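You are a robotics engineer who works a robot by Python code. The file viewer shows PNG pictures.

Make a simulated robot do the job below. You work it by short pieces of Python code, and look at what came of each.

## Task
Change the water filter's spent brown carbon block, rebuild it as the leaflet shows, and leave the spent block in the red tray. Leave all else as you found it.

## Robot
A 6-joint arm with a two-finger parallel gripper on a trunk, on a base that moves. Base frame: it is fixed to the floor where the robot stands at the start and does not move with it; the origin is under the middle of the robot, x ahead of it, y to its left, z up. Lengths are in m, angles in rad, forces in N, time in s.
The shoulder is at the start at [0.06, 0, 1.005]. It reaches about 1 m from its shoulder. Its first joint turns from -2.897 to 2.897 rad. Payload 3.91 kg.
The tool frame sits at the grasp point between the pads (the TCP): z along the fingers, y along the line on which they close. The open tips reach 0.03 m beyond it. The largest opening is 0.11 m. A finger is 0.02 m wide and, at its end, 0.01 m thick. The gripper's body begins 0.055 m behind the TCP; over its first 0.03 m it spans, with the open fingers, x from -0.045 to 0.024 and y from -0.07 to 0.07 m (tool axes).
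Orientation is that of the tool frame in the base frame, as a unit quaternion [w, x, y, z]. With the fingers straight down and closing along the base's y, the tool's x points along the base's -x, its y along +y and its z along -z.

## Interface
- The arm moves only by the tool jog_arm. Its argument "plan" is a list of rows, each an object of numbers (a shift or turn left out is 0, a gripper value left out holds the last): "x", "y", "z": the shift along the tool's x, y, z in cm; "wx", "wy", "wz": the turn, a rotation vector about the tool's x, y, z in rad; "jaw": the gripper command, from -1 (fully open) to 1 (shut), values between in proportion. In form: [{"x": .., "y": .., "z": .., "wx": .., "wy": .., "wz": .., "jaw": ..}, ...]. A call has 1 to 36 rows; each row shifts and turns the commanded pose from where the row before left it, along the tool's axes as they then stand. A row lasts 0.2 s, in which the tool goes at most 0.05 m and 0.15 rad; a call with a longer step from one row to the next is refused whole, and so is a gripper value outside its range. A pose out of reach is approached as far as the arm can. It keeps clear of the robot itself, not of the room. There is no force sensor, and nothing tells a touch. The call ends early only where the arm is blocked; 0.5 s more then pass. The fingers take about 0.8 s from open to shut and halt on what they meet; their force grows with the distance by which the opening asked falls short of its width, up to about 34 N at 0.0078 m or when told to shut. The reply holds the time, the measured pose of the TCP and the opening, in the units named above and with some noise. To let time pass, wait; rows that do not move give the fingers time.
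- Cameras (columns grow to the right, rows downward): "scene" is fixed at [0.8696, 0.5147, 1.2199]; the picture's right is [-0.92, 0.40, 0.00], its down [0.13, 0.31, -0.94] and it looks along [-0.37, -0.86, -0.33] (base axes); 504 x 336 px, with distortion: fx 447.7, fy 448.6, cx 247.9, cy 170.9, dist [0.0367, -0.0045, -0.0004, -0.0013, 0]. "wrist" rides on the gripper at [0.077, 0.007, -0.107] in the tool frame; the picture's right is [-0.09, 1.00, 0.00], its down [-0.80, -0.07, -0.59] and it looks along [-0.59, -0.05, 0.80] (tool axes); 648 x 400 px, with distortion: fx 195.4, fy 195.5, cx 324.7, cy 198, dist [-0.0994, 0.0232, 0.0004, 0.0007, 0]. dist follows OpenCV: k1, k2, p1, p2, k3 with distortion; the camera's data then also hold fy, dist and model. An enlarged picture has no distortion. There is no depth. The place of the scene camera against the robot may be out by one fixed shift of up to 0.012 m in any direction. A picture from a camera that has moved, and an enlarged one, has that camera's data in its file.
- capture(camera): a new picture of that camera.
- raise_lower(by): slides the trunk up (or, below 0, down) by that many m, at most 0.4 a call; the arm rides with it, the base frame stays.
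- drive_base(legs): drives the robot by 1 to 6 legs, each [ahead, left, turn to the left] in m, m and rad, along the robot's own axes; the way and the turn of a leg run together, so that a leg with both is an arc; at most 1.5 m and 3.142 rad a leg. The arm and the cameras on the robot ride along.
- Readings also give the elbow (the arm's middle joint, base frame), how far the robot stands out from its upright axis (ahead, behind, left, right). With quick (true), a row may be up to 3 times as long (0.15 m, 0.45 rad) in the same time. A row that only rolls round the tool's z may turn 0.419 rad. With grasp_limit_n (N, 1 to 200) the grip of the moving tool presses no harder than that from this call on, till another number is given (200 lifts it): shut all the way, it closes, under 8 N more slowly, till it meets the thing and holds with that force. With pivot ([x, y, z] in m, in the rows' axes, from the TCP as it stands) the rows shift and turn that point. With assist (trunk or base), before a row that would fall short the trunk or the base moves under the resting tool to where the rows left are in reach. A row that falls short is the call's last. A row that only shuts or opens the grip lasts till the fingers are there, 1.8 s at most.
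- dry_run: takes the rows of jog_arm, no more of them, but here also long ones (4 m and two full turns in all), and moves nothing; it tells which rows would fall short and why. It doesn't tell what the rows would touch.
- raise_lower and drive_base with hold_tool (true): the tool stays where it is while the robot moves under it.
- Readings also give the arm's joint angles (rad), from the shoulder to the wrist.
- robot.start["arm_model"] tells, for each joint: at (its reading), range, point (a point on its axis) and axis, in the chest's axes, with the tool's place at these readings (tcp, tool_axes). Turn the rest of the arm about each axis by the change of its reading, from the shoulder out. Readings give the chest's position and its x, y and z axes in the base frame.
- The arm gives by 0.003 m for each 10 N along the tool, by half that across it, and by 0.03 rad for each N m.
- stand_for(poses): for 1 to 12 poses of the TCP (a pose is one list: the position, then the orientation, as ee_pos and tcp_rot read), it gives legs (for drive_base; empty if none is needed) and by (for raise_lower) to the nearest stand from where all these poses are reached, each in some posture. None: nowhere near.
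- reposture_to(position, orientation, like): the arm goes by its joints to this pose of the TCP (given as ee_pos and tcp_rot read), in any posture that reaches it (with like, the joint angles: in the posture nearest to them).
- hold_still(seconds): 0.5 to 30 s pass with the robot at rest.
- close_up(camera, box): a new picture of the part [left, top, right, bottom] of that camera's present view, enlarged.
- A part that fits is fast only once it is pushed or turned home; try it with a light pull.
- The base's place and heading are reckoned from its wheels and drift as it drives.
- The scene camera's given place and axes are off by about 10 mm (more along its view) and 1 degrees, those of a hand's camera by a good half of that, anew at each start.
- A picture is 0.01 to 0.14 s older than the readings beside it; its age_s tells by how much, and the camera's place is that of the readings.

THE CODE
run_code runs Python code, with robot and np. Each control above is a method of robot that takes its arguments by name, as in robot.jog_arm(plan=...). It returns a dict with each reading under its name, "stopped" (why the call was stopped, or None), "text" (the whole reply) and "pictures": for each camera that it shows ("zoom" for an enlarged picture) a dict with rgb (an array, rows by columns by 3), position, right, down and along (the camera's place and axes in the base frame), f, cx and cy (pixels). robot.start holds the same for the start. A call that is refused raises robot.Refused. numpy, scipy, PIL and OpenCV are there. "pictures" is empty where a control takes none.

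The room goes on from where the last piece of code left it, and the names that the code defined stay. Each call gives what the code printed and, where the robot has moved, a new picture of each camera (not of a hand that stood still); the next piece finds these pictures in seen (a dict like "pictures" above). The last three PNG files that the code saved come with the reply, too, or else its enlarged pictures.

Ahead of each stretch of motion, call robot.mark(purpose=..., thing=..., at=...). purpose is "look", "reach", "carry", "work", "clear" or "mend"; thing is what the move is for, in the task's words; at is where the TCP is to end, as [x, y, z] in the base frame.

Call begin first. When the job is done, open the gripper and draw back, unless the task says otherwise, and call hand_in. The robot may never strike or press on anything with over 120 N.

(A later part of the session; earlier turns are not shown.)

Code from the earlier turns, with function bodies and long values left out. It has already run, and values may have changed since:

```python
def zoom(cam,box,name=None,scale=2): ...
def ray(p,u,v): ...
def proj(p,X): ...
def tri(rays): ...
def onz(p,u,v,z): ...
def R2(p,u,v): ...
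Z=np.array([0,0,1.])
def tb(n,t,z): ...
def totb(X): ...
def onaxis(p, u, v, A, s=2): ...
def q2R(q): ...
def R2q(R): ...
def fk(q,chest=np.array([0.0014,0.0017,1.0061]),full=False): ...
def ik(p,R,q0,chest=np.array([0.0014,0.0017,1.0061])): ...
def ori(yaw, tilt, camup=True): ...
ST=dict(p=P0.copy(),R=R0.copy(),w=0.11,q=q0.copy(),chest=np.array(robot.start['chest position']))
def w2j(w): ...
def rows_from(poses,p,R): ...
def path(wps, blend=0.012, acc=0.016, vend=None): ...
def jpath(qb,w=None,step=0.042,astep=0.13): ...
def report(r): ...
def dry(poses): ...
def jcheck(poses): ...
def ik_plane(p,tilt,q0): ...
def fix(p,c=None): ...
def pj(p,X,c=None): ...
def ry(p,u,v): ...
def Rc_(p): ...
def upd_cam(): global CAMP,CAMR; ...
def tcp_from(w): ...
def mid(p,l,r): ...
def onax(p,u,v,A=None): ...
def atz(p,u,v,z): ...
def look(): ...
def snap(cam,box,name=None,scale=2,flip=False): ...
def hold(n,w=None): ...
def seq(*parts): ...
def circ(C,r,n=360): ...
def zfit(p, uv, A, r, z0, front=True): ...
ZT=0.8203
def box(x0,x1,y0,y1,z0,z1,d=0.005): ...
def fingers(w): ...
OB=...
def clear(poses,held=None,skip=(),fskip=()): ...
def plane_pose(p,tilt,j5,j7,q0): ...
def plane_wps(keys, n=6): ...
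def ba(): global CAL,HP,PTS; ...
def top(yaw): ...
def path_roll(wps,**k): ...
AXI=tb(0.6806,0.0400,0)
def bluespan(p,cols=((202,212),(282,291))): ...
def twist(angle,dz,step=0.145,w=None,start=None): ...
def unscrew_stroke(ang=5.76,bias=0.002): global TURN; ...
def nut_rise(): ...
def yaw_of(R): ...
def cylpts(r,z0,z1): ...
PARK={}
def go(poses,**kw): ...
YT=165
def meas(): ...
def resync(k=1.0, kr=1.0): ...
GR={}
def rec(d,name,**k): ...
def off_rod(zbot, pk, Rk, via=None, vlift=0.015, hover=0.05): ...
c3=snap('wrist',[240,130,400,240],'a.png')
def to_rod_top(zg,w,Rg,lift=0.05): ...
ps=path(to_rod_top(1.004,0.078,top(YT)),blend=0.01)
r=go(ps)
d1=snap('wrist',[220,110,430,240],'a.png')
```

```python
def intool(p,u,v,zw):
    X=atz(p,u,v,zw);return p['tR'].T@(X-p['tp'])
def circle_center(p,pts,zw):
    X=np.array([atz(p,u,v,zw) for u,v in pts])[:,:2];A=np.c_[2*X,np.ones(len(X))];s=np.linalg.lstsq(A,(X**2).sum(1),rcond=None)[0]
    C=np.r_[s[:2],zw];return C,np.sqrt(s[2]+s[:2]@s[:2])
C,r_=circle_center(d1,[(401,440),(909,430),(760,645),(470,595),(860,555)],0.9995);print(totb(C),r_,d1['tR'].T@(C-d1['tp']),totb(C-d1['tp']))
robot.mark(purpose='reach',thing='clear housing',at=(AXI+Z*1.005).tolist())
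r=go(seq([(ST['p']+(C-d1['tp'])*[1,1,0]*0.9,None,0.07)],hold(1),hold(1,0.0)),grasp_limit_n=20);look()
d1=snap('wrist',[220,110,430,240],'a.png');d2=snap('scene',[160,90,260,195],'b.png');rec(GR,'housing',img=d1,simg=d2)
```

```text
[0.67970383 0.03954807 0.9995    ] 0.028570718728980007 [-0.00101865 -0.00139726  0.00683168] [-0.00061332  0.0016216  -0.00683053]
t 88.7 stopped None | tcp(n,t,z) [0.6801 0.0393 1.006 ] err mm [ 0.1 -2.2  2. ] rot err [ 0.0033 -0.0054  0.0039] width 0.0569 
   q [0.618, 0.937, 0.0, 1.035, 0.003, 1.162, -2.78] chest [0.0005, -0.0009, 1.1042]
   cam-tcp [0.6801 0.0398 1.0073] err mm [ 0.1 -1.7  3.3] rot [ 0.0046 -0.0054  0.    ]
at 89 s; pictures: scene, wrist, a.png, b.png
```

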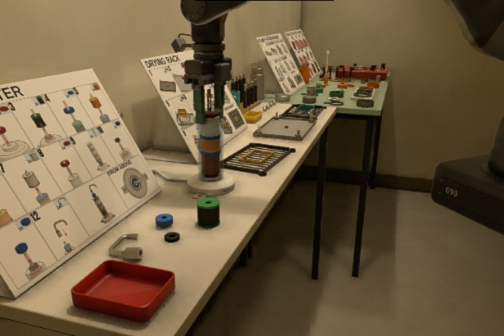

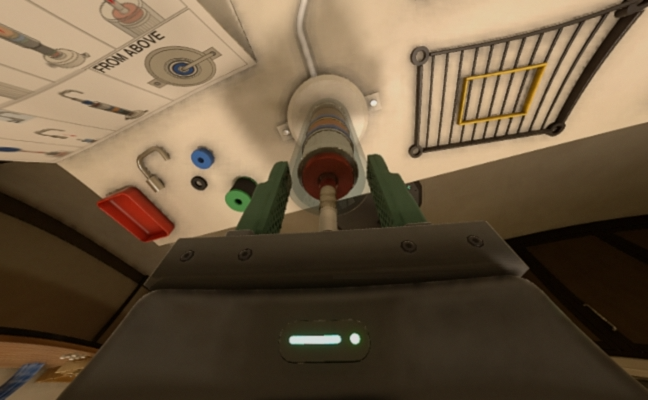

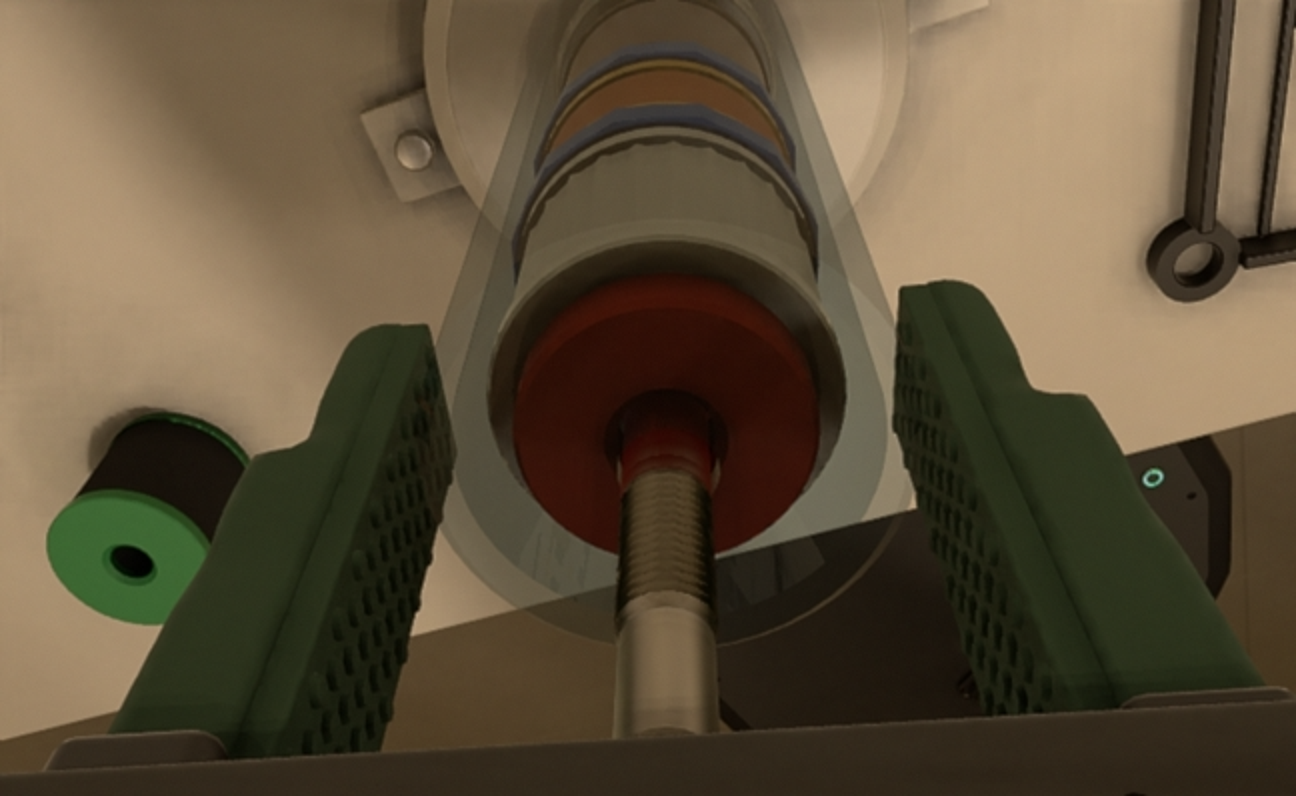

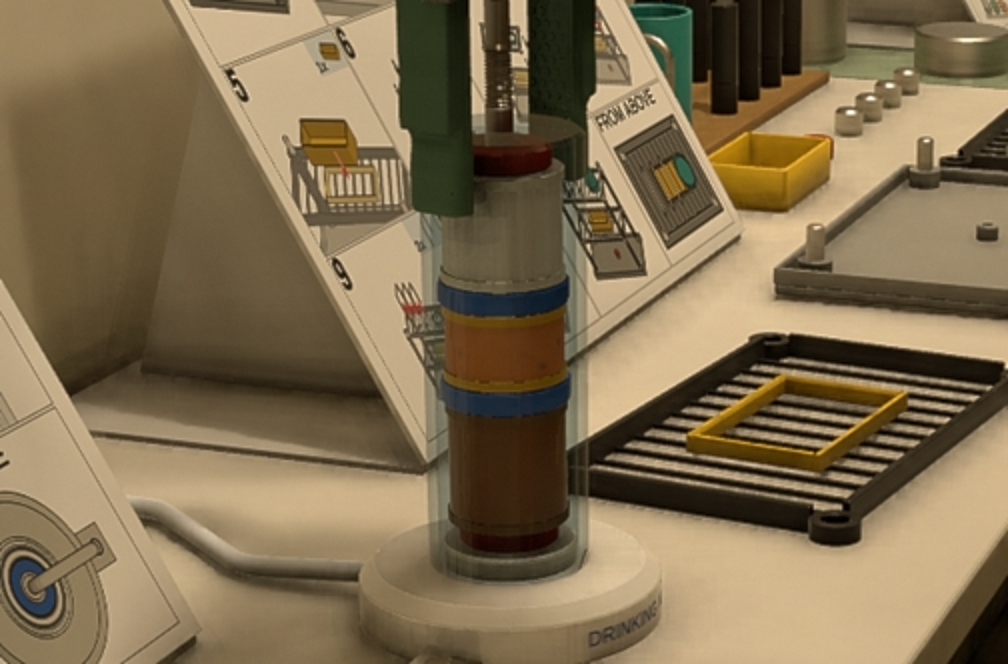

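```python
robot.mark(purpose='carry',thing='clear housing',at=(ST['p']+Z*0.226).tolist())
p0=ST['p'].copy()
ps=path([dict(p=p0+Z*0.012,v=0.005),dict(p=p0+Z*0.226,v=0.016)],blend=0);qs=jcheck(ps)
r=go(ps);look()
d3=snap('wrist',[220,70,430,240],'a.png');d4=snap('scene',[140,55,280,195],'b.png');rec(GR,'housing_up',img=d3,simg=d4)
```

```text
rows 17 min [ 0.61  0.78  0.    0.68 -0.    1.18 -2.77] max [ 0.61  0.94  0.    1.03 -0.    1.68 -2.77] step [0.   0.02 0.   0.04 0.   0.04 0.  ]
t 92.6 stopped None | tcp(n,t,z) [0.6806 0.0408 1.2314] err mm [ 0.5 -0.7  1.4] rot err [ 0.0053 -0.0049  0.0039] width 0.0569 
   q [0.616, 0.773, 0.0, 0.686, 0.003, 1.676, -2.779] chest [0.0006, -0.001, 1.1041]
   cam-tcp [0.6804 0.0411 1.2311] err mm [ 0.4 -0.4  1.1] rot [ 0.005  -0.0047  0.0025]
at 93 s; pictures: scene, wrist, a.png, b.png
```

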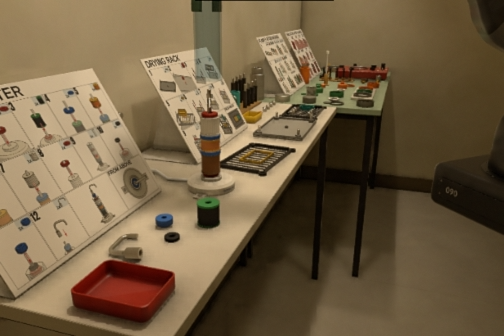

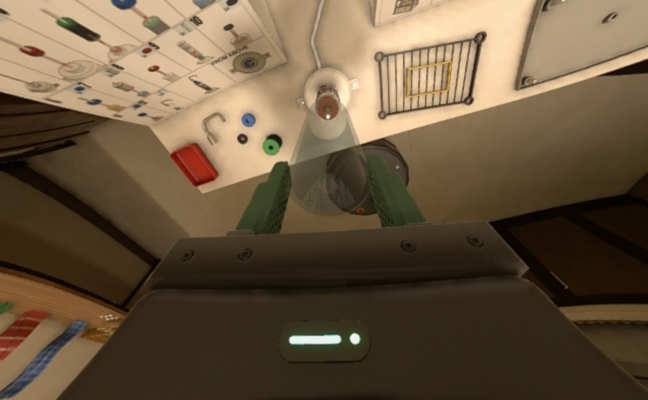

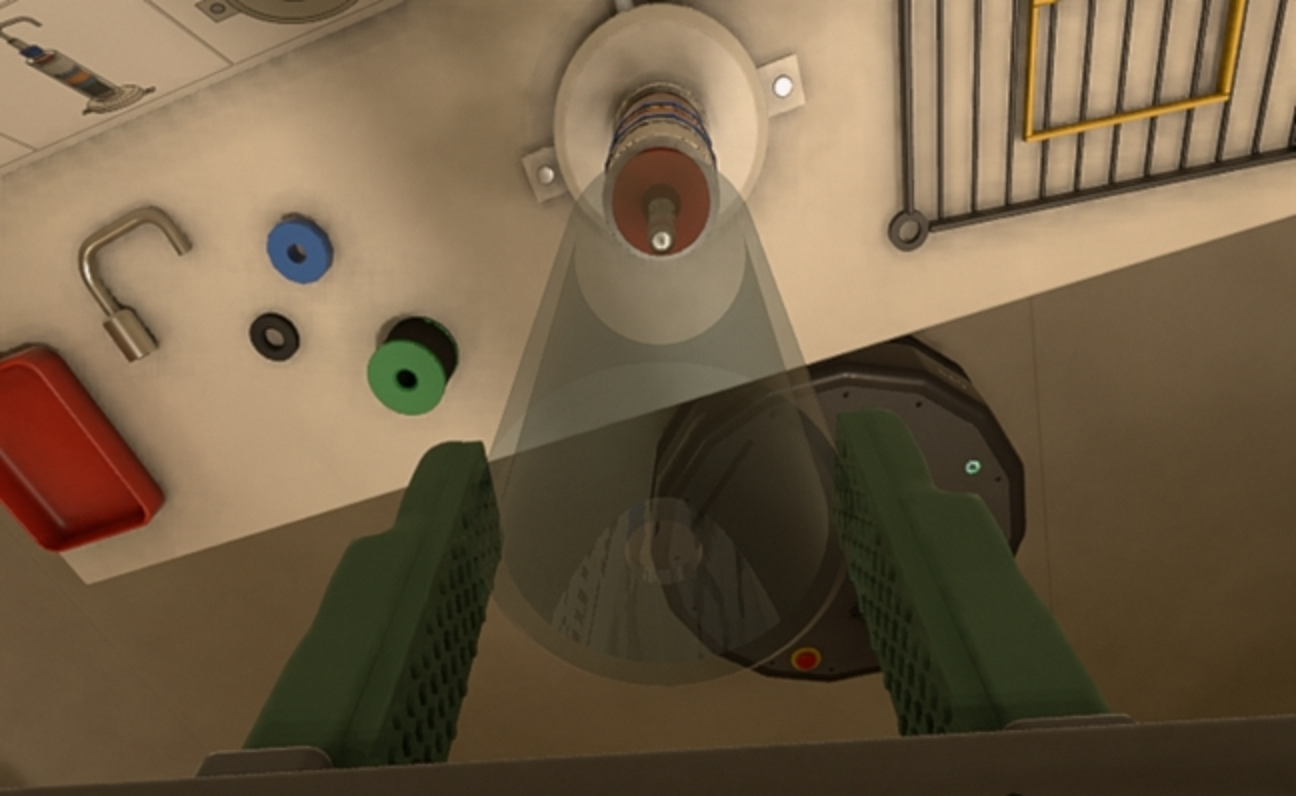

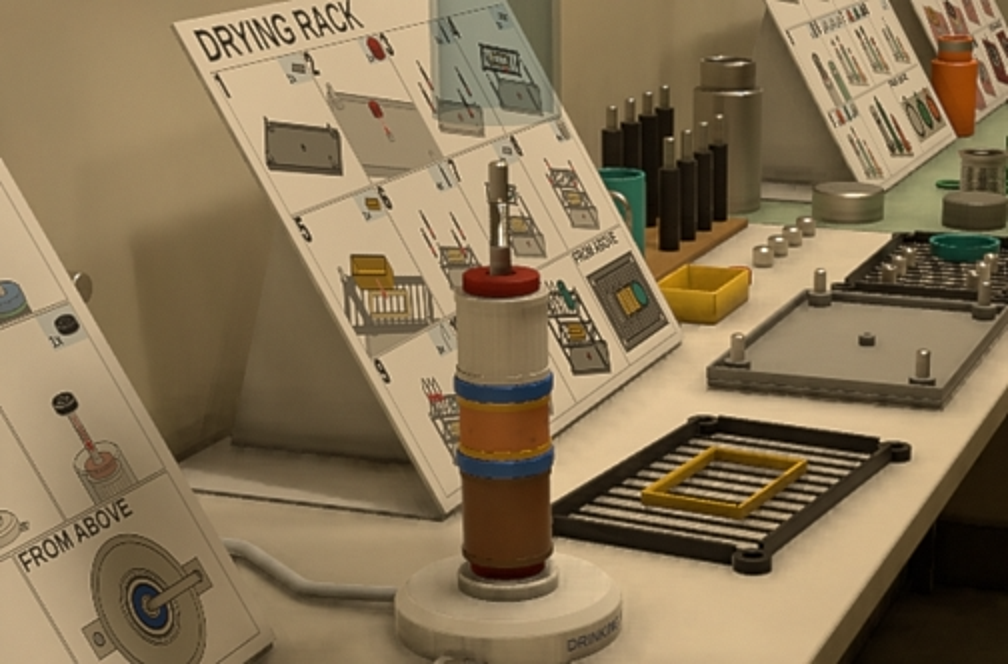

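```python
print('housing bottom',zfit(d4,(495,126),AXI,0.0288,0),meas()[0][2])
OB['stack']=(0.6806,0.04,0.0235,0.995)
pk=tb(0.73,0.17,ZT+0.1635-0.0012);Rk=ST['R'].copy();p0=ST['p'].copy()
wps=[dict(p=tb(0.70,0.12,p0[2]-0.003),v=0.035),dict(p=pk*[1,1,0]+Z*1.13,v=0.035),dict(p=pk+Z*0.01,v=0.025),dict(p=pk,v=0.004)]
ps=path(wps,blend=0.012,acc=0.012);clear(ps,cylpts(0.029,0.006,0.1635),skip=('spout',));qs=jcheck(ps)
robot.mark(purpose='carry',thing='clear housing',at=pk.tolist())
r=go(ps);look()
d5=snap('wrist',[220,70,430,240],'a.png');d6=snap('scene',[120,175,210,235],'b.png')
```

```text
housing bottom 1.066820225821414 1.2312712799012884
rows 16 {'held-rod': (0.0195, 1), 'held-table': (-0.0012, 15), 'held-leaf': (0.0133, 15)}
rows 16 min [ 0.44  0.79  0.    0.56 -0.    1.28 -2.76] max [ 0.6   1.11  0.    0.75 -0.    1.71 -2.6 ] step [0.04 0.04 0.   0.05 0.   0.05 0.04]
t 95.9 stopped None | tcp(n,t,z) [0.7301 0.1705 0.985 ] err mm [0.1 0.5 2.4] rot err [ 0.0029 -0.0034  0.0012] width 0.0569 
   q [0.44, 1.103, 0.0, 0.759, 0.003, 1.274, -2.601] chest [0.0011, -0.0007, 1.1042]
   cam-tcp [0.731  0.1697 0.9848] err mm [ 1.  -0.3  2.2] rot [ 0.0031 -0.0027  0.0021]
at 96 s; pictures: scene, wrist, a.png, b.png
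```

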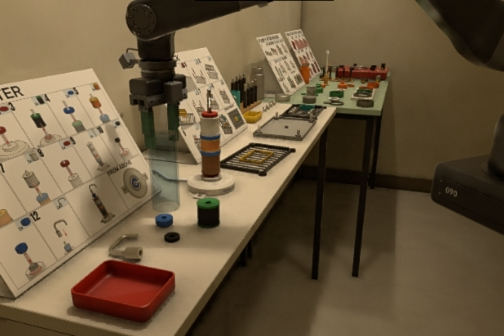

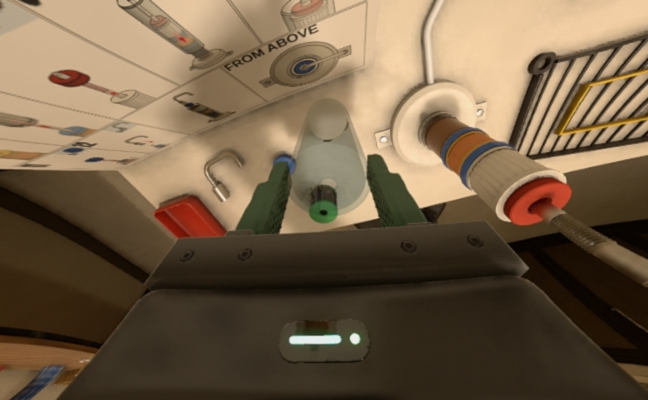

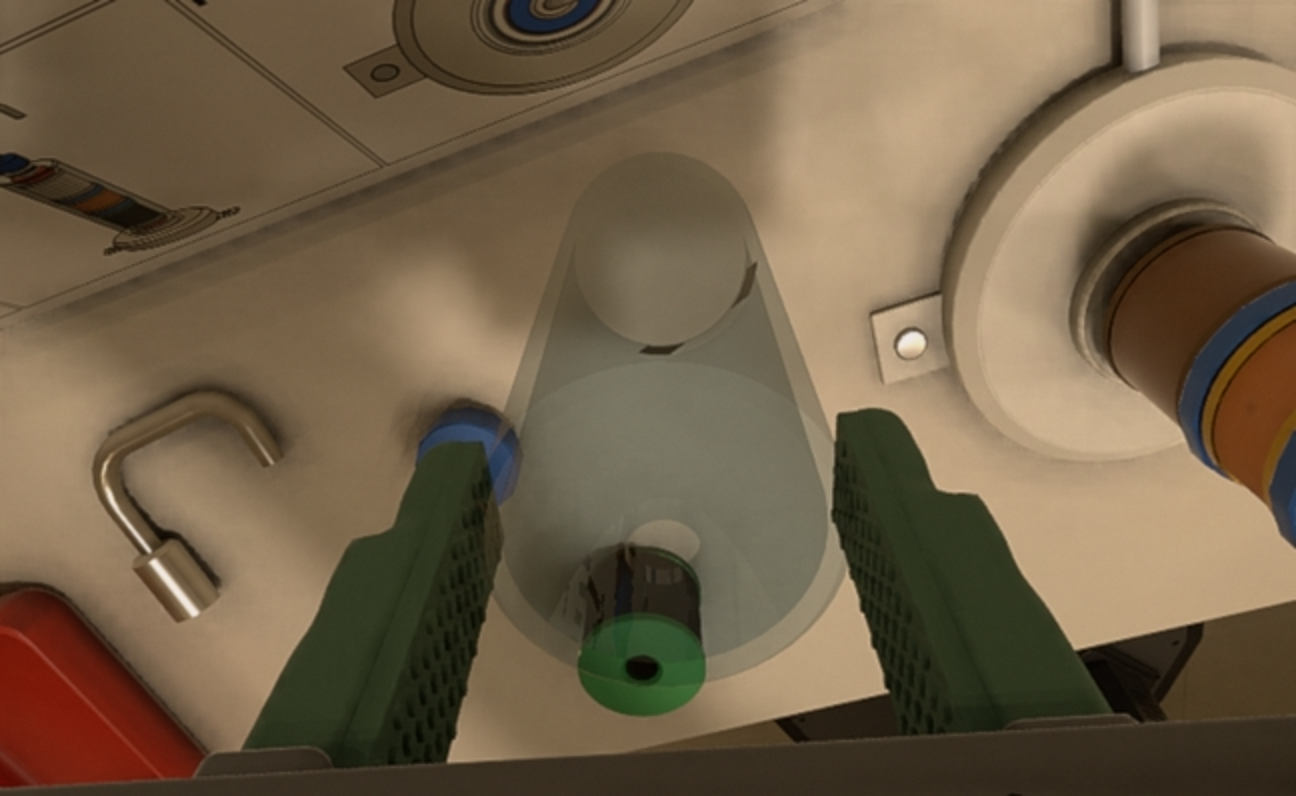

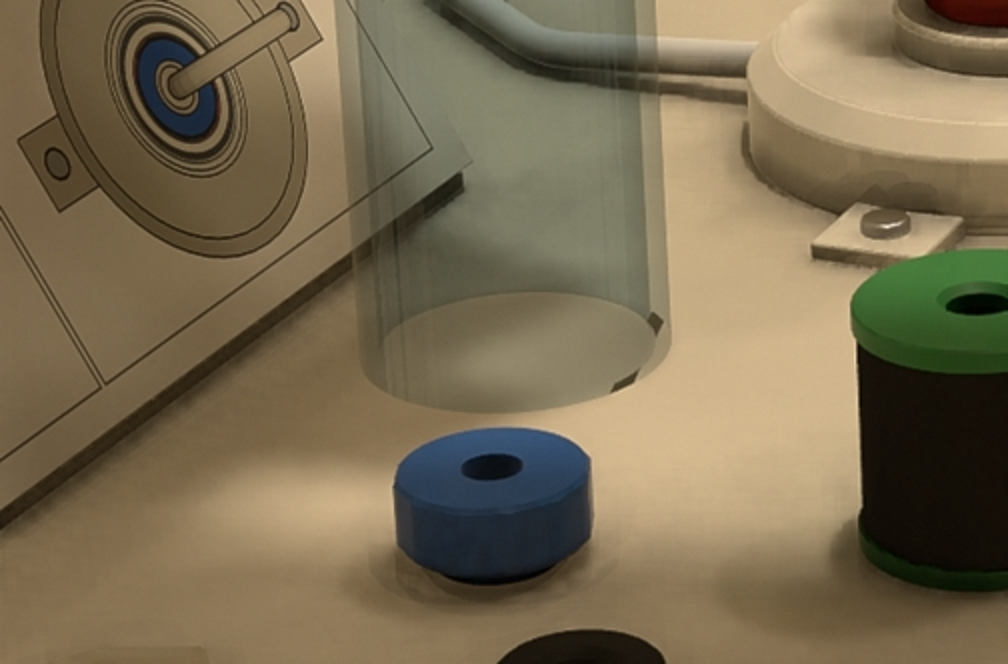

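```python
e1=snap('scene',[168,90,252,146])
r=go(seq(hold(1,0.074)));look();d5=snap('wrist',[220,70,430,240]);rec(PARK,'housing',img=d5)
OB['housing']=(0.7305,0.17,0.029,0.979)
resync(0.7,0.5);ST['p'][2]+=0.0004
p0=ST['p'].copy();pg=AXI+Z*1.0195
wps=[dict(p=p0+Z*0.045,v=0.025),dict(p=tb(0.715,0.13,1.10),w=0.066),dict(p=AXI+Z*1.105,w=0.054,R=top(YT)),dict(p=pg+Z*0.012,v=0.025),dict(p=pg,v=0.006)]
ps=path(wps,blend=0.01);clear(ps,skip=('spout',));qs=jcheck(ps)
robot.mark(purpose='reach',thing='red gasket',at=pg.tolist())
r=go(ps);look()
e2=snap('wrist',[240,130,400,240],'a.png');e3=snap('scene',[168,76,252,132],'b.png')
```

```text
t 96.8 stopped None | tcp(n,t,z) [0.7305 0.1707 0.9829] err mm [0.5 0.7 0.3] rot err [0.0039 0.0009 0.0012] width 0.0742 
   q [0.438, 1.108, 0.0, 0.757, 0.003, 1.272, -2.601] chest [0.0012, -0.0007, 1.1041]
   cam-tcp [0.7299 0.1703 0.9833] err mm [-0.1  0.3  0.7] rot [0.0032 0.0004 0.0014]
rows 13 {'body-rod': (0.0285, 12), 'fing-rod': (0.0218, 12), 'fing-stack': (0.0036, 12), 'fing-housing': (0.0078, 0)}
rows 13 min [ 0.44  0.85  0.    0.72 -0.    1.2  -2.77] max [ 0.62  1.1   0.    1.02  0.    1.45 -2.6 ] step [0.05 0.05 0.   0.08 0.   0.05 0.05]
t 99.8 stopped None | tcp(n,t,z) [0.6795 0.0391 1.0178] err mm [-1.1 -0.9 -1.7] rot err [ 0.0048 -0.003   0.0012] width 0.0539 
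   q [0.618, 0.922, 0.0, 1.03, 0.003, 1.185, -2.78] chest [0.0006, -0.001, 1.1042]
   cam-tcp [0.68   0.0398 1.0181] err mm [-0.6 -0.2 -1.4] rot [ 0.0034 -0.0037  0.002 ]
at 100 s; pictures: scene, wrist, a.png, b.png
```

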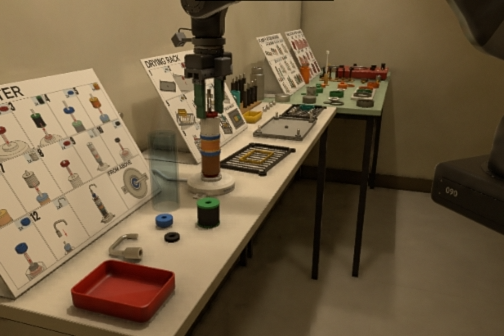

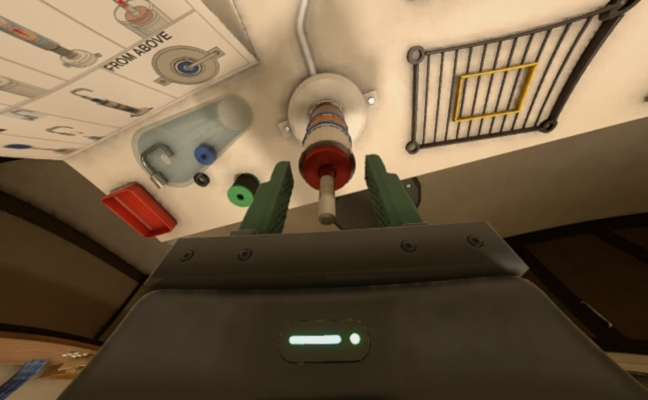

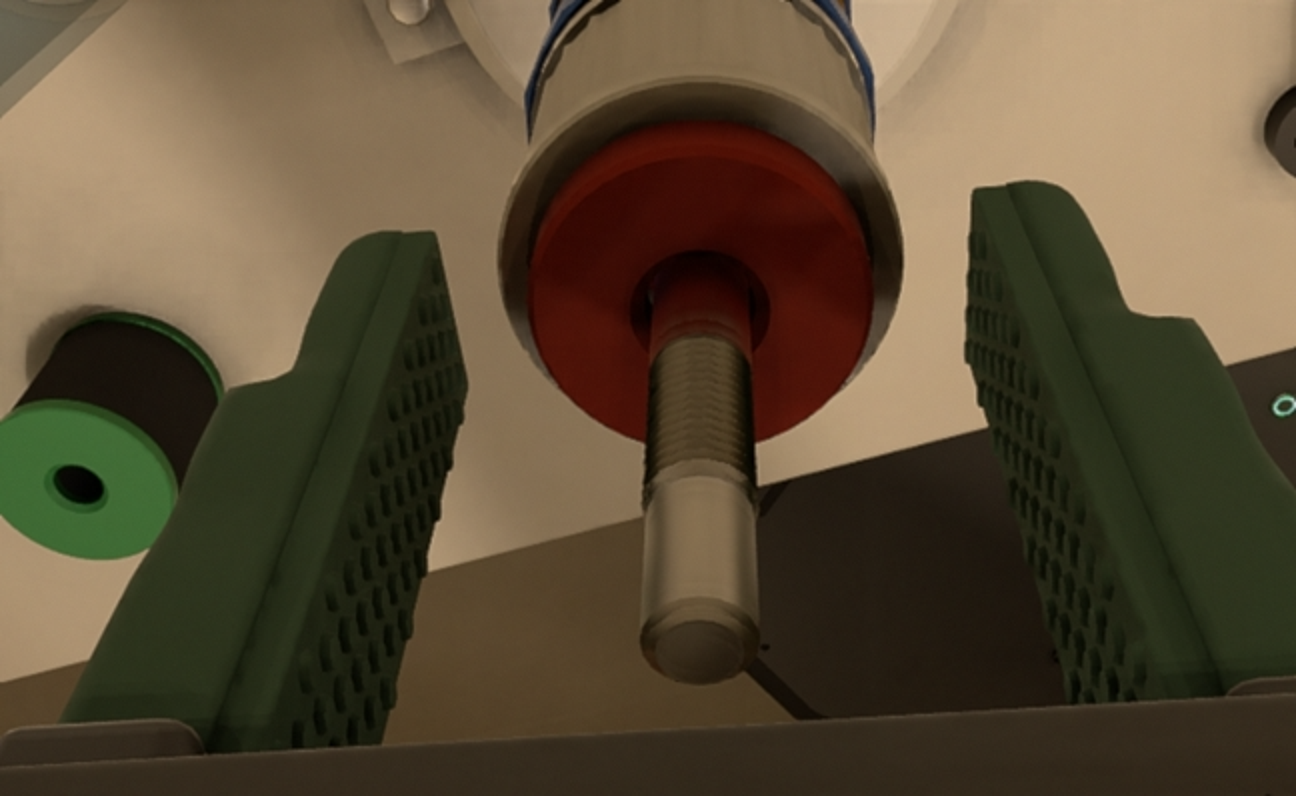

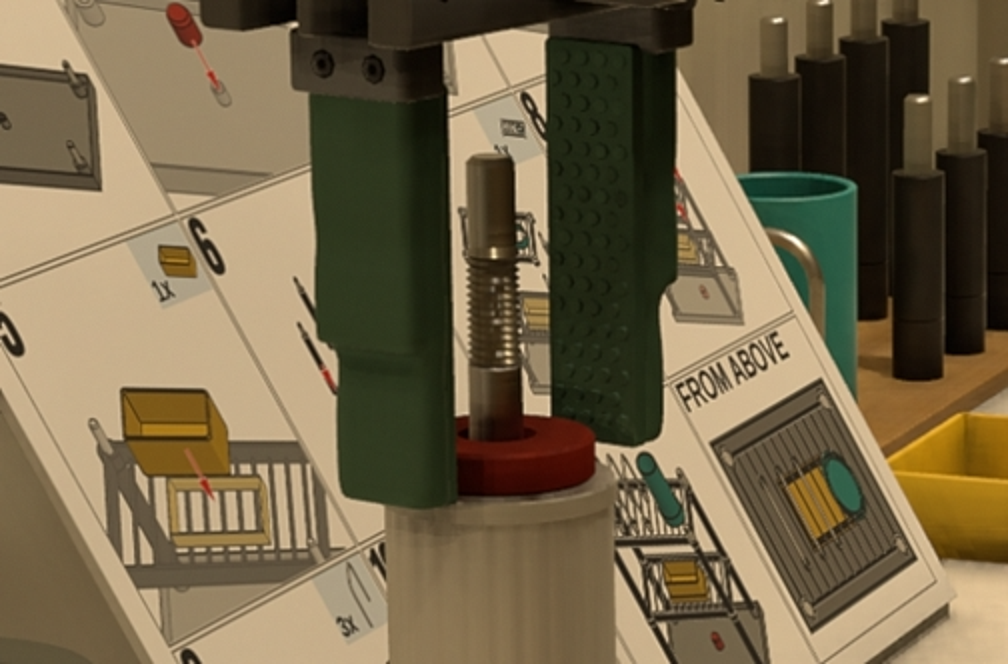

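```python
C,r_=circle_center(e2,[(529,305),(871,285),(700,157),(600,425),(810,415),(590,195),(810,190)],0.9945);print(totb(C),r_,totb(C-e2['tp']))
r=go(seq([(ST['p']+(C-e2['tp'])*[1,1,0]*0.9+Z*0.0005,None,0.05)],hold(1,0.0)),grasp_limit_n=20);look()
e2=snap('wrist',[240,130,400,240],'a.png');e3=snap('scene',[168,76,252,132],'b.png');rec(GR,'red',img=e2,simg=e3)
```

```text
[0.68027263 0.04008511 0.9945    ] 0.017581283054460477 [ 0.00030353  0.0002365  -0.02364285]
t 101.1 stopped None | tcp(n,t,z) [0.6797 0.0404 1.02  ] err mm [-1.2  0.2  0. ] rot err [-0.0044  0.001   0.0029] width 0.0346 
   q [0.614, 0.925, 0.0, 1.023, -0.003, 1.194, -2.775] chest [0.0007, -0.001, 1.1042]
   cam-tcp [0.6794 0.0398 1.0188] err mm [-1.4 -0.4 -1.2] rot [-0.0028  0.0028  0.0029]
at 101 s; pictures: scene, wrist, a.png, b.png
```

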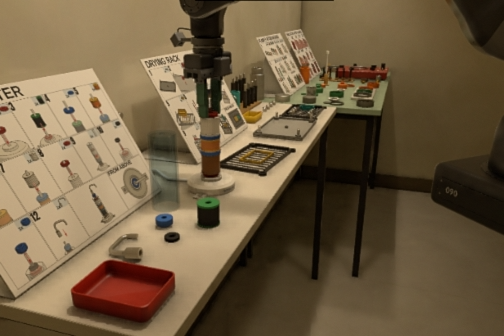

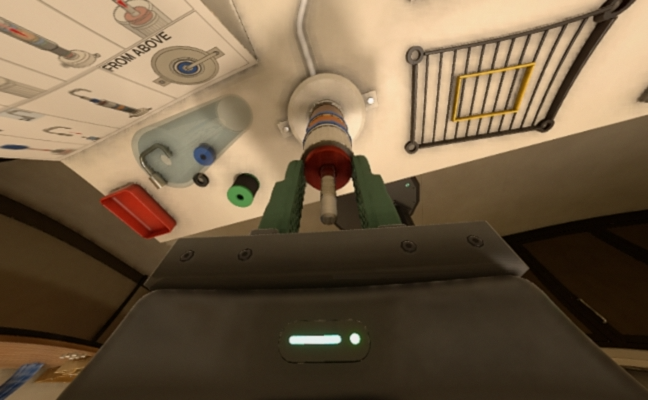

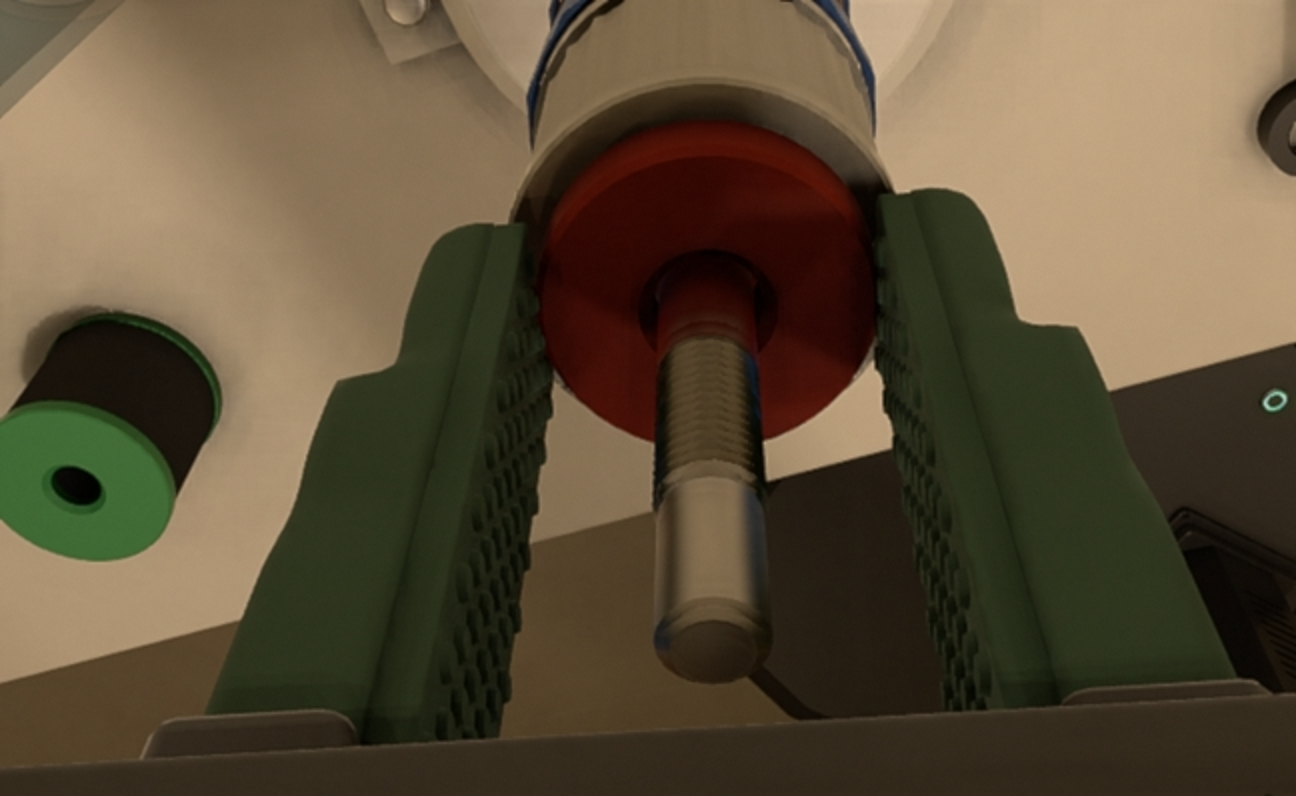

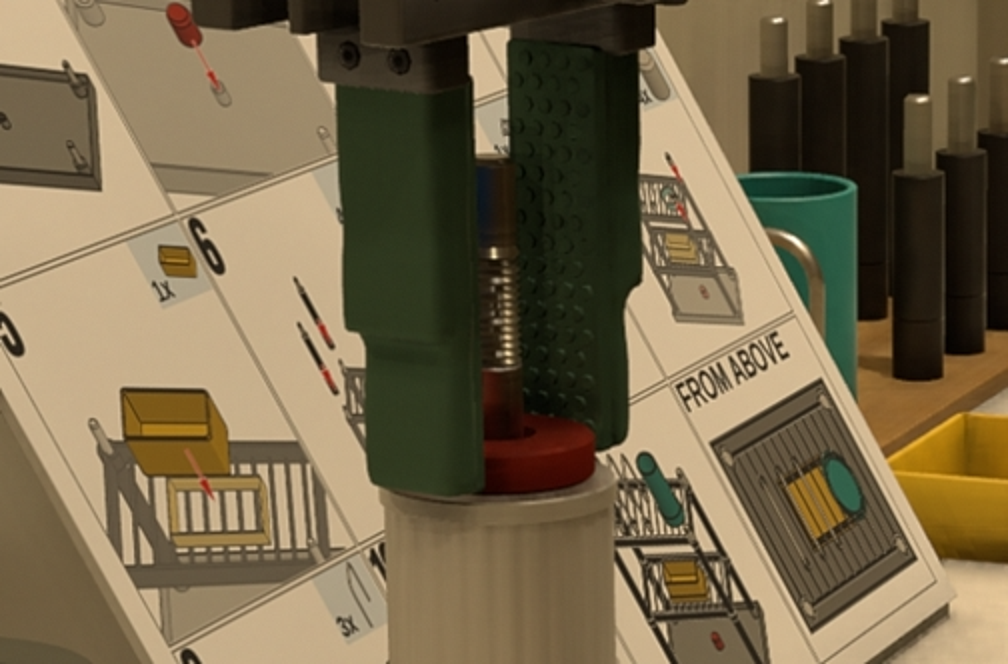

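```python
pk=tb(0.62,0.36,ZT+0.031+0.0006);Rk=top(YT+20)
p0=ST['p'].copy()
ps=path(off_rod(0.9883,pk,Rk,via=[dict(p=tb(0.655,0.15,1.10)),dict(p=tb(0.625,0.33,0.99),R=Rk)]),blend=0.008);clear(ps,cylpts(0.018,0.024,0.031),fskip=('stack',),skip=('spout',));qs=jcheck(ps)
robot.mark(purpose='carry',thing='red gasket',at=pk.tolist())
r=go(ps);look()
e4=snap('wrist',[240,130,400,240],'a.png');e5=snap('scene',[130,215,220,275],'b.png')
```

```text
rows 22 {'fing-rod': (0.0124, 4), 'fing-table': (0.0016, 21), 'held-rod': (0.0127, 0), 'held-table': (0.0006, 21)}
rows 22 min [ 0.11  0.81  0.    0.93 -0.    0.97 -2.77] max [ 0.61  1.21  0.    1.03 -0.    1.37 -2.6 ] step [0.06 0.06 0.   0.03 0.   0.05 0.06]
t 106.7 stopped None | tcp(n,t,z) [0.6225 0.3602 0.8527] err mm [2.5 0.2 0.8] rot err [-0.0039 -0.006   0.0003] width 0.0346 
   q [0.113, 1.21, 0.0, 0.963, -0.005, 0.963, -2.618] chest [0.0015, -0.0002, 1.1042]
   cam-tcp [0.6224 0.3602 0.8524] err mm [2.4 0.2 0.5] rot [-0.0022 -0.0053 -0.0009]
at 107 s; pictures: scene, wrist, a.png, b.png
```

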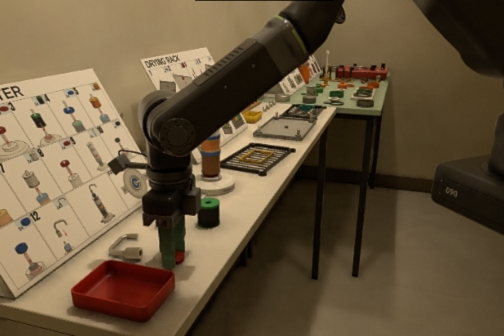

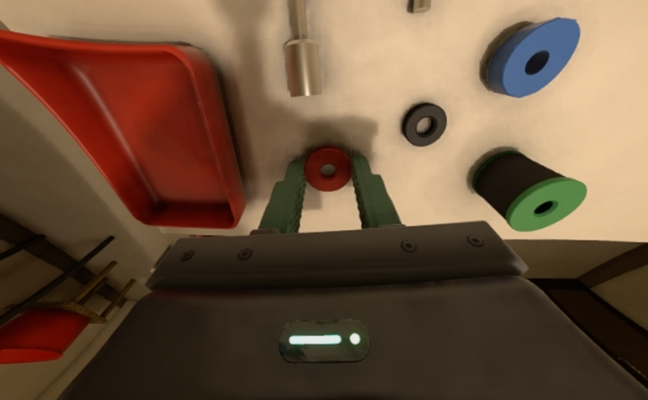

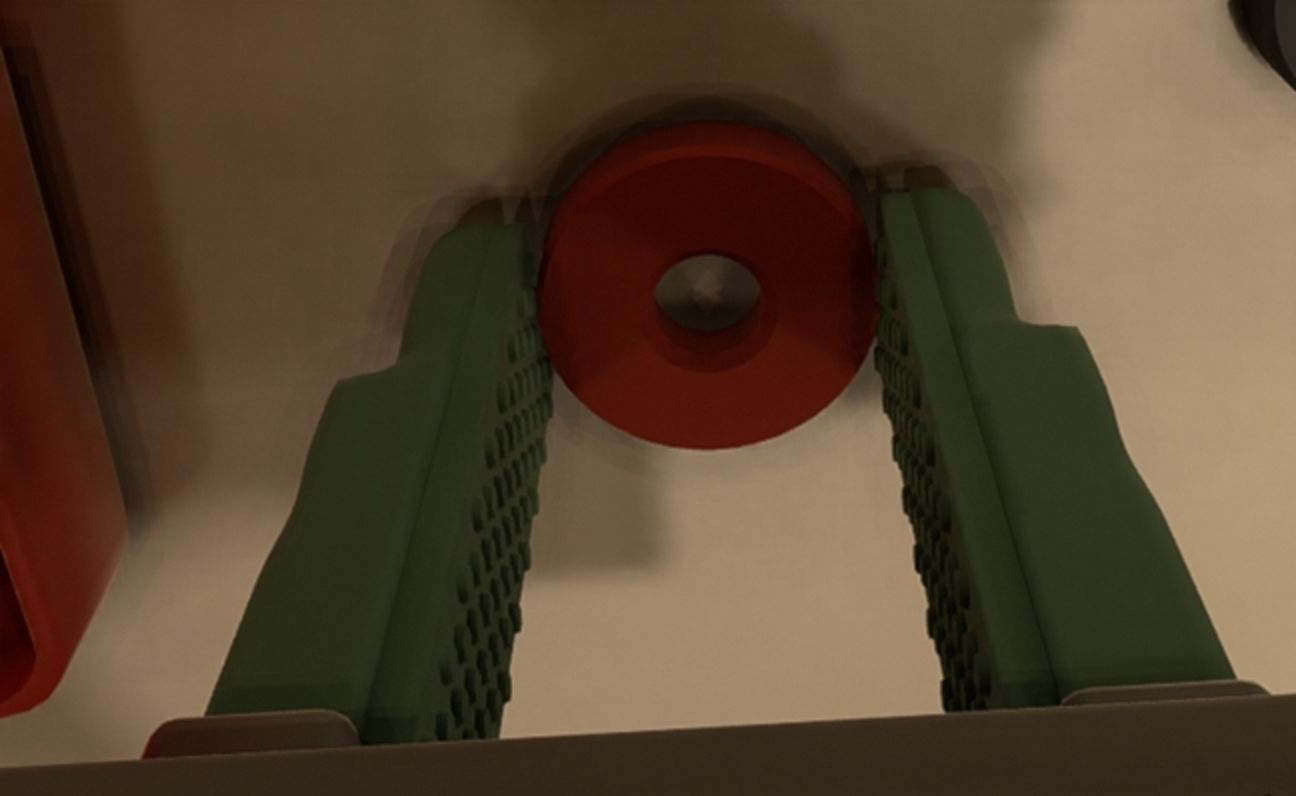

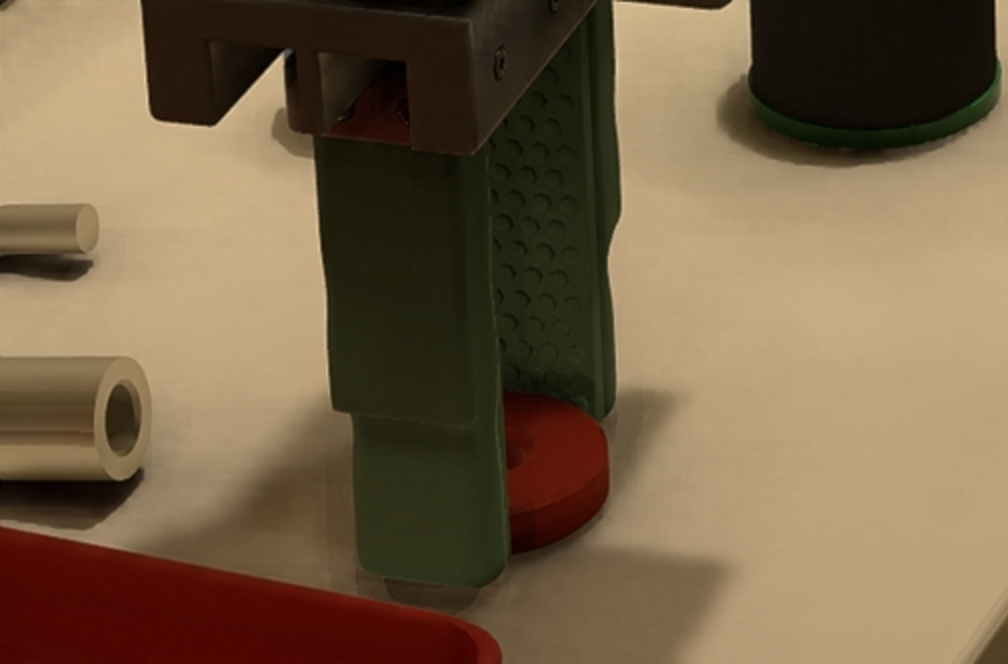

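```python
r=go(seq([(ST['p']-Z*0.001,None,None)],hold(1),hold(1,0.05)));look()
e4=snap('wrist',[240,130,400,240]);rec(PARK,'red',img=e4)
OB['red']=(0.622,0.36,0.018,0.828);OB['stack']=(0.6806,0.04,0.0235,0.988)
p0=ST['p'].copy();pg=AXI+Z*1.002+tb(0.0007,0.0006,0)
wps=[dict(p=p0+Z*0.05,v=0.03),dict(p=tb(0.625,0.33,0.99)),dict(p=tb(0.66,0.14,1.10),R=top(YT),w=0.062),dict(p=pg*[1,1,0]+Z*1.105),dict(p=pg+Z*0.012,v=0.025),dict(p=pg,v=0.006)]
ps=path(wps,blend=0.01);clear(ps,skip=('spout',));qs=jcheck(ps)
robot.mark(purpose='reach',thing='pleated cartridge',at=pg.tolist())
r=go(ps);look()
g1=snap('wrist',[240,130,400,240],'a.png');g2=snap('scene',[168,86,252,142],'b.png')
```

```text
t 107.8 stopped None | tcp(n,t,z) [0.6206 0.3587 0.8504] err mm [ 0.6 -1.3 -0.5] rot err [-0.0037 -0.0016 -0.0016] width 0.0495 
   q [0.115, 1.213, 0.0, 0.963, -0.005, 0.963, -2.62] chest [0.0013, -0.0002, 1.1041]
   cam-tcp [0.6205 0.3594 0.8509] err mm [ 0.5 -0.6  0. ] rot [-0.004  -0.0037  0.0004]
rows 20 {'body-rod': (0.011, 19), 'fing-rod': (0.0256, 19), 'fing-stack': (0.0068, 19), 'fing-washer': (0.024, 0), 'fing-red': (0.0068, 0), 'fing-table': (0.0037, 0), 'fing-tray': (0.0242, 0)}
rows 20 min [ 0.11  0.82  0.    0.93 -0.    0.98 -2.77] max [ 0.62  1.2   0.    1.03 -0.    1.37 -2.62] step [0.06 0.06 0.   0.03 0.   0.05 0.06]
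t 112.4 stopped None | tcp(n,t,z) [0.6821 0.0407 1.0003] err mm [ 0.8  0.1 -1.7] rot err [ 0.0009 -0.0039  0.0012] width 0.0616 
   q [0.614, 0.948, 0.0, 1.033, -0.002, 1.154, -2.775] chest [0.0011, -0.0016, 1.1052]
   cam-tcp [0.6823 0.0401 1.0002] err mm [ 1.  -0.5 -1.8] rot [-0.0005 -0.0039  0.0005]
at 112 s; pictures: scene, wrist, a.png, b.png
```

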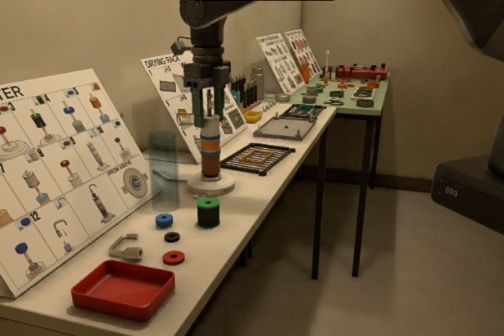

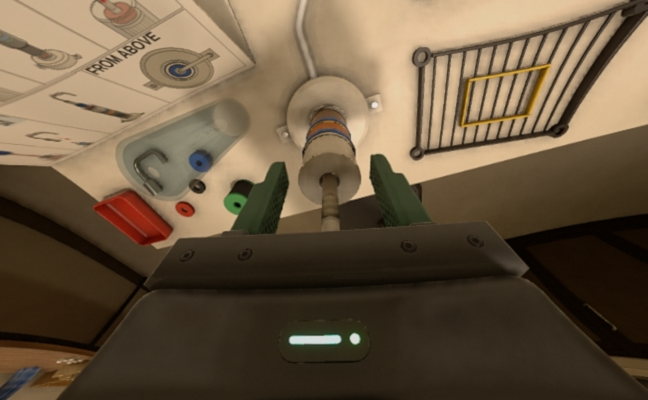

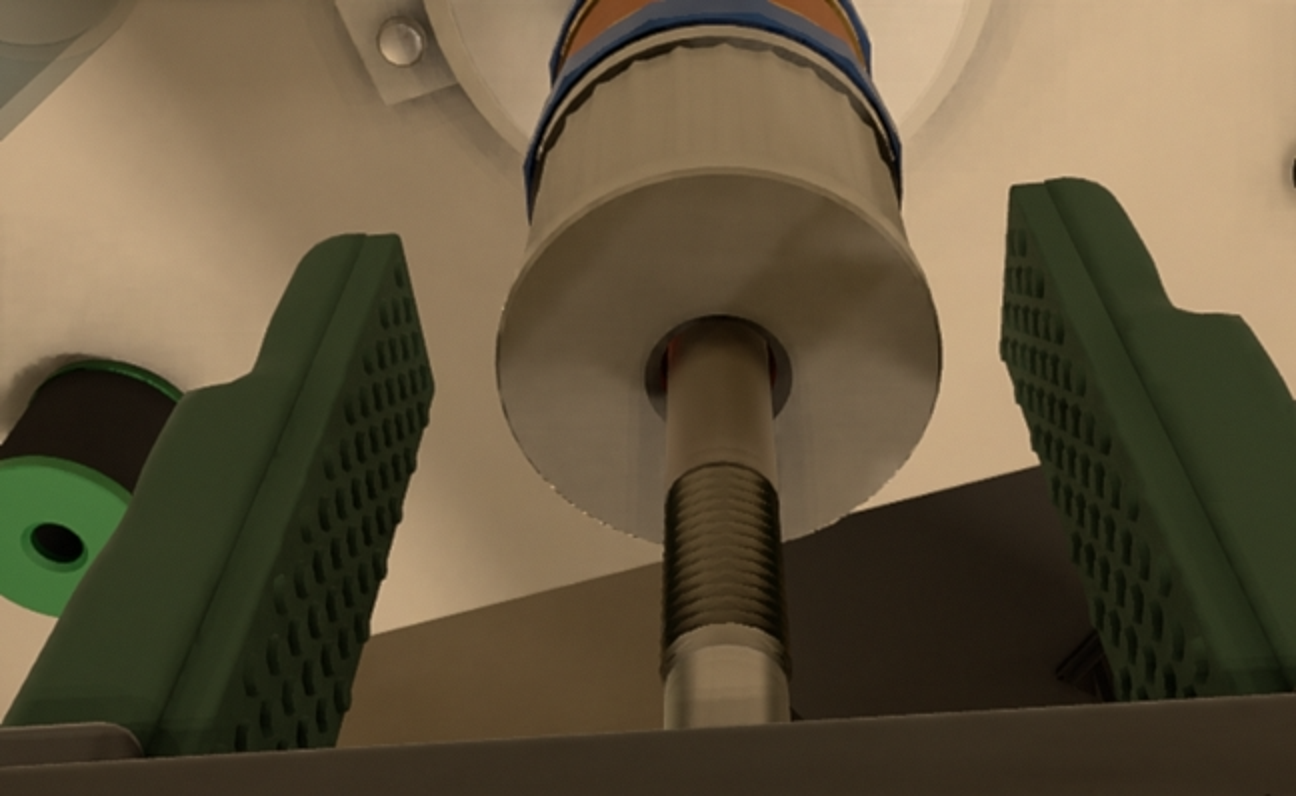

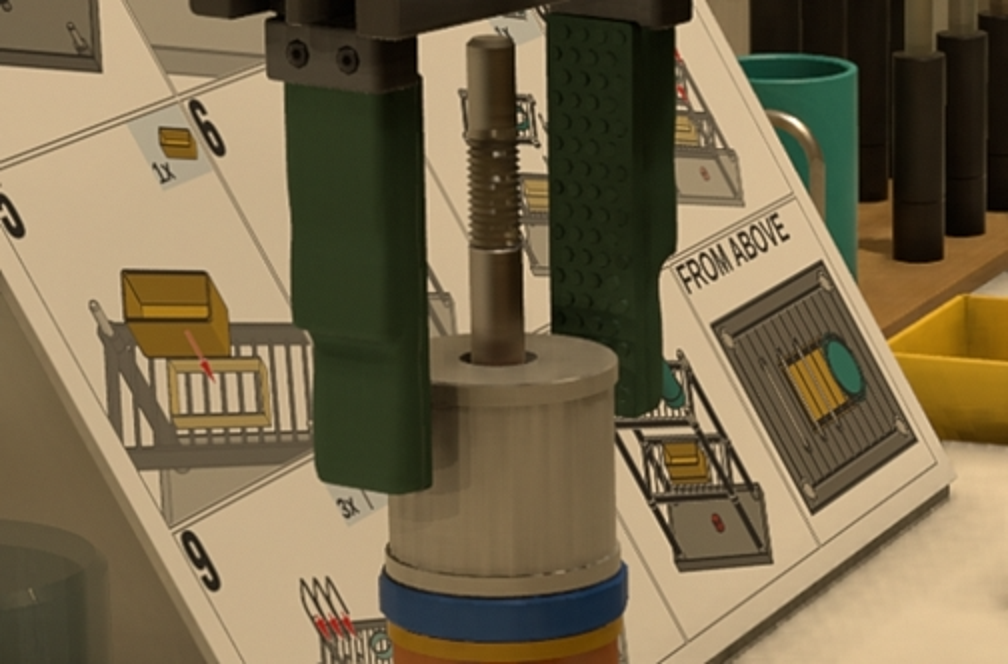

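```python
C,r_=circle_center(g1,[(499,365),(939,345),(718,175),(570,500),(870,497),(560,245),(870,228)],0.9878);print(totb(C),r_,totb(C-g1['tp']))
r=go(seq([(ST['p']+(C-g1['tp'])*[1,1,0]*0.9,None,0.057)],hold(1,0.0)),grasp_limit_n=20);look()
g1=snap('wrist',[240,130,400,240],'a.png');g2=snap('scene',[168,86,252,142],'b.png');rec(GR,'pleat',img=g1,simg=g2)
assert 0.040<ST['mw']<0.046
dzb=meas()[0][2]-0.948;print(dzb)
pk=tb(0.575,0.295,ZT+dzb);Rk=top(YT+20)
ps=path(off_rod(0.948,pk,Rk,via=[dict(p=tb(0.64,0.13,1.12)),dict(p=tb(0.58,0.275,1.01),R=Rk)]),blend=0.008);clear(ps,cylpts(0.022,0.013,dzb),fskip=('stack',),skip=('spout',));qs=jcheck(ps)
```

```text
[0.68098    0.03882046 0.9878    ] 0.0213220676523537 [-0.00134381 -0.00126834 -0.01241486]
t 113.7 stopped None | tcp(n,t,z) [0.6806 0.0389 0.9985] err mm [ 0.5 -0.5 -3.5] rot err [-0.     -0.      0.0012] width 0.0425 
   q [0.618, 0.949, 0.0, 1.031, 0.0, 1.159, -2.78] chest [0.0014, -0.0015, 1.1052]
   cam-tcp [0.6815 0.0391 0.9994] err mm [ 1.4 -0.4 -2.6] rot [0.0003 0.0016 0.0022]
0.05096781850434051
rows 23 {'body-rod': (0.0128, 0), 'fing-rod': (0.0154, 5), 'fing-green': (0.0279, 22), 'fing-table': (0.021, 22), 'held-rod': (0.016, 0), 'held-table': (0.0, 22)}
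rows 23 min [ 0.16  0.75  0.    0.9  -0.    0.83 -2.77] max [ 0.62  1.07  0.    1.25 -0.    1.42 -2.63] step [0.06 0.06 0.   0.06 0.   0.07 0.06]
at 114 s; pictures: scene, wrist, a.png, b.png
```

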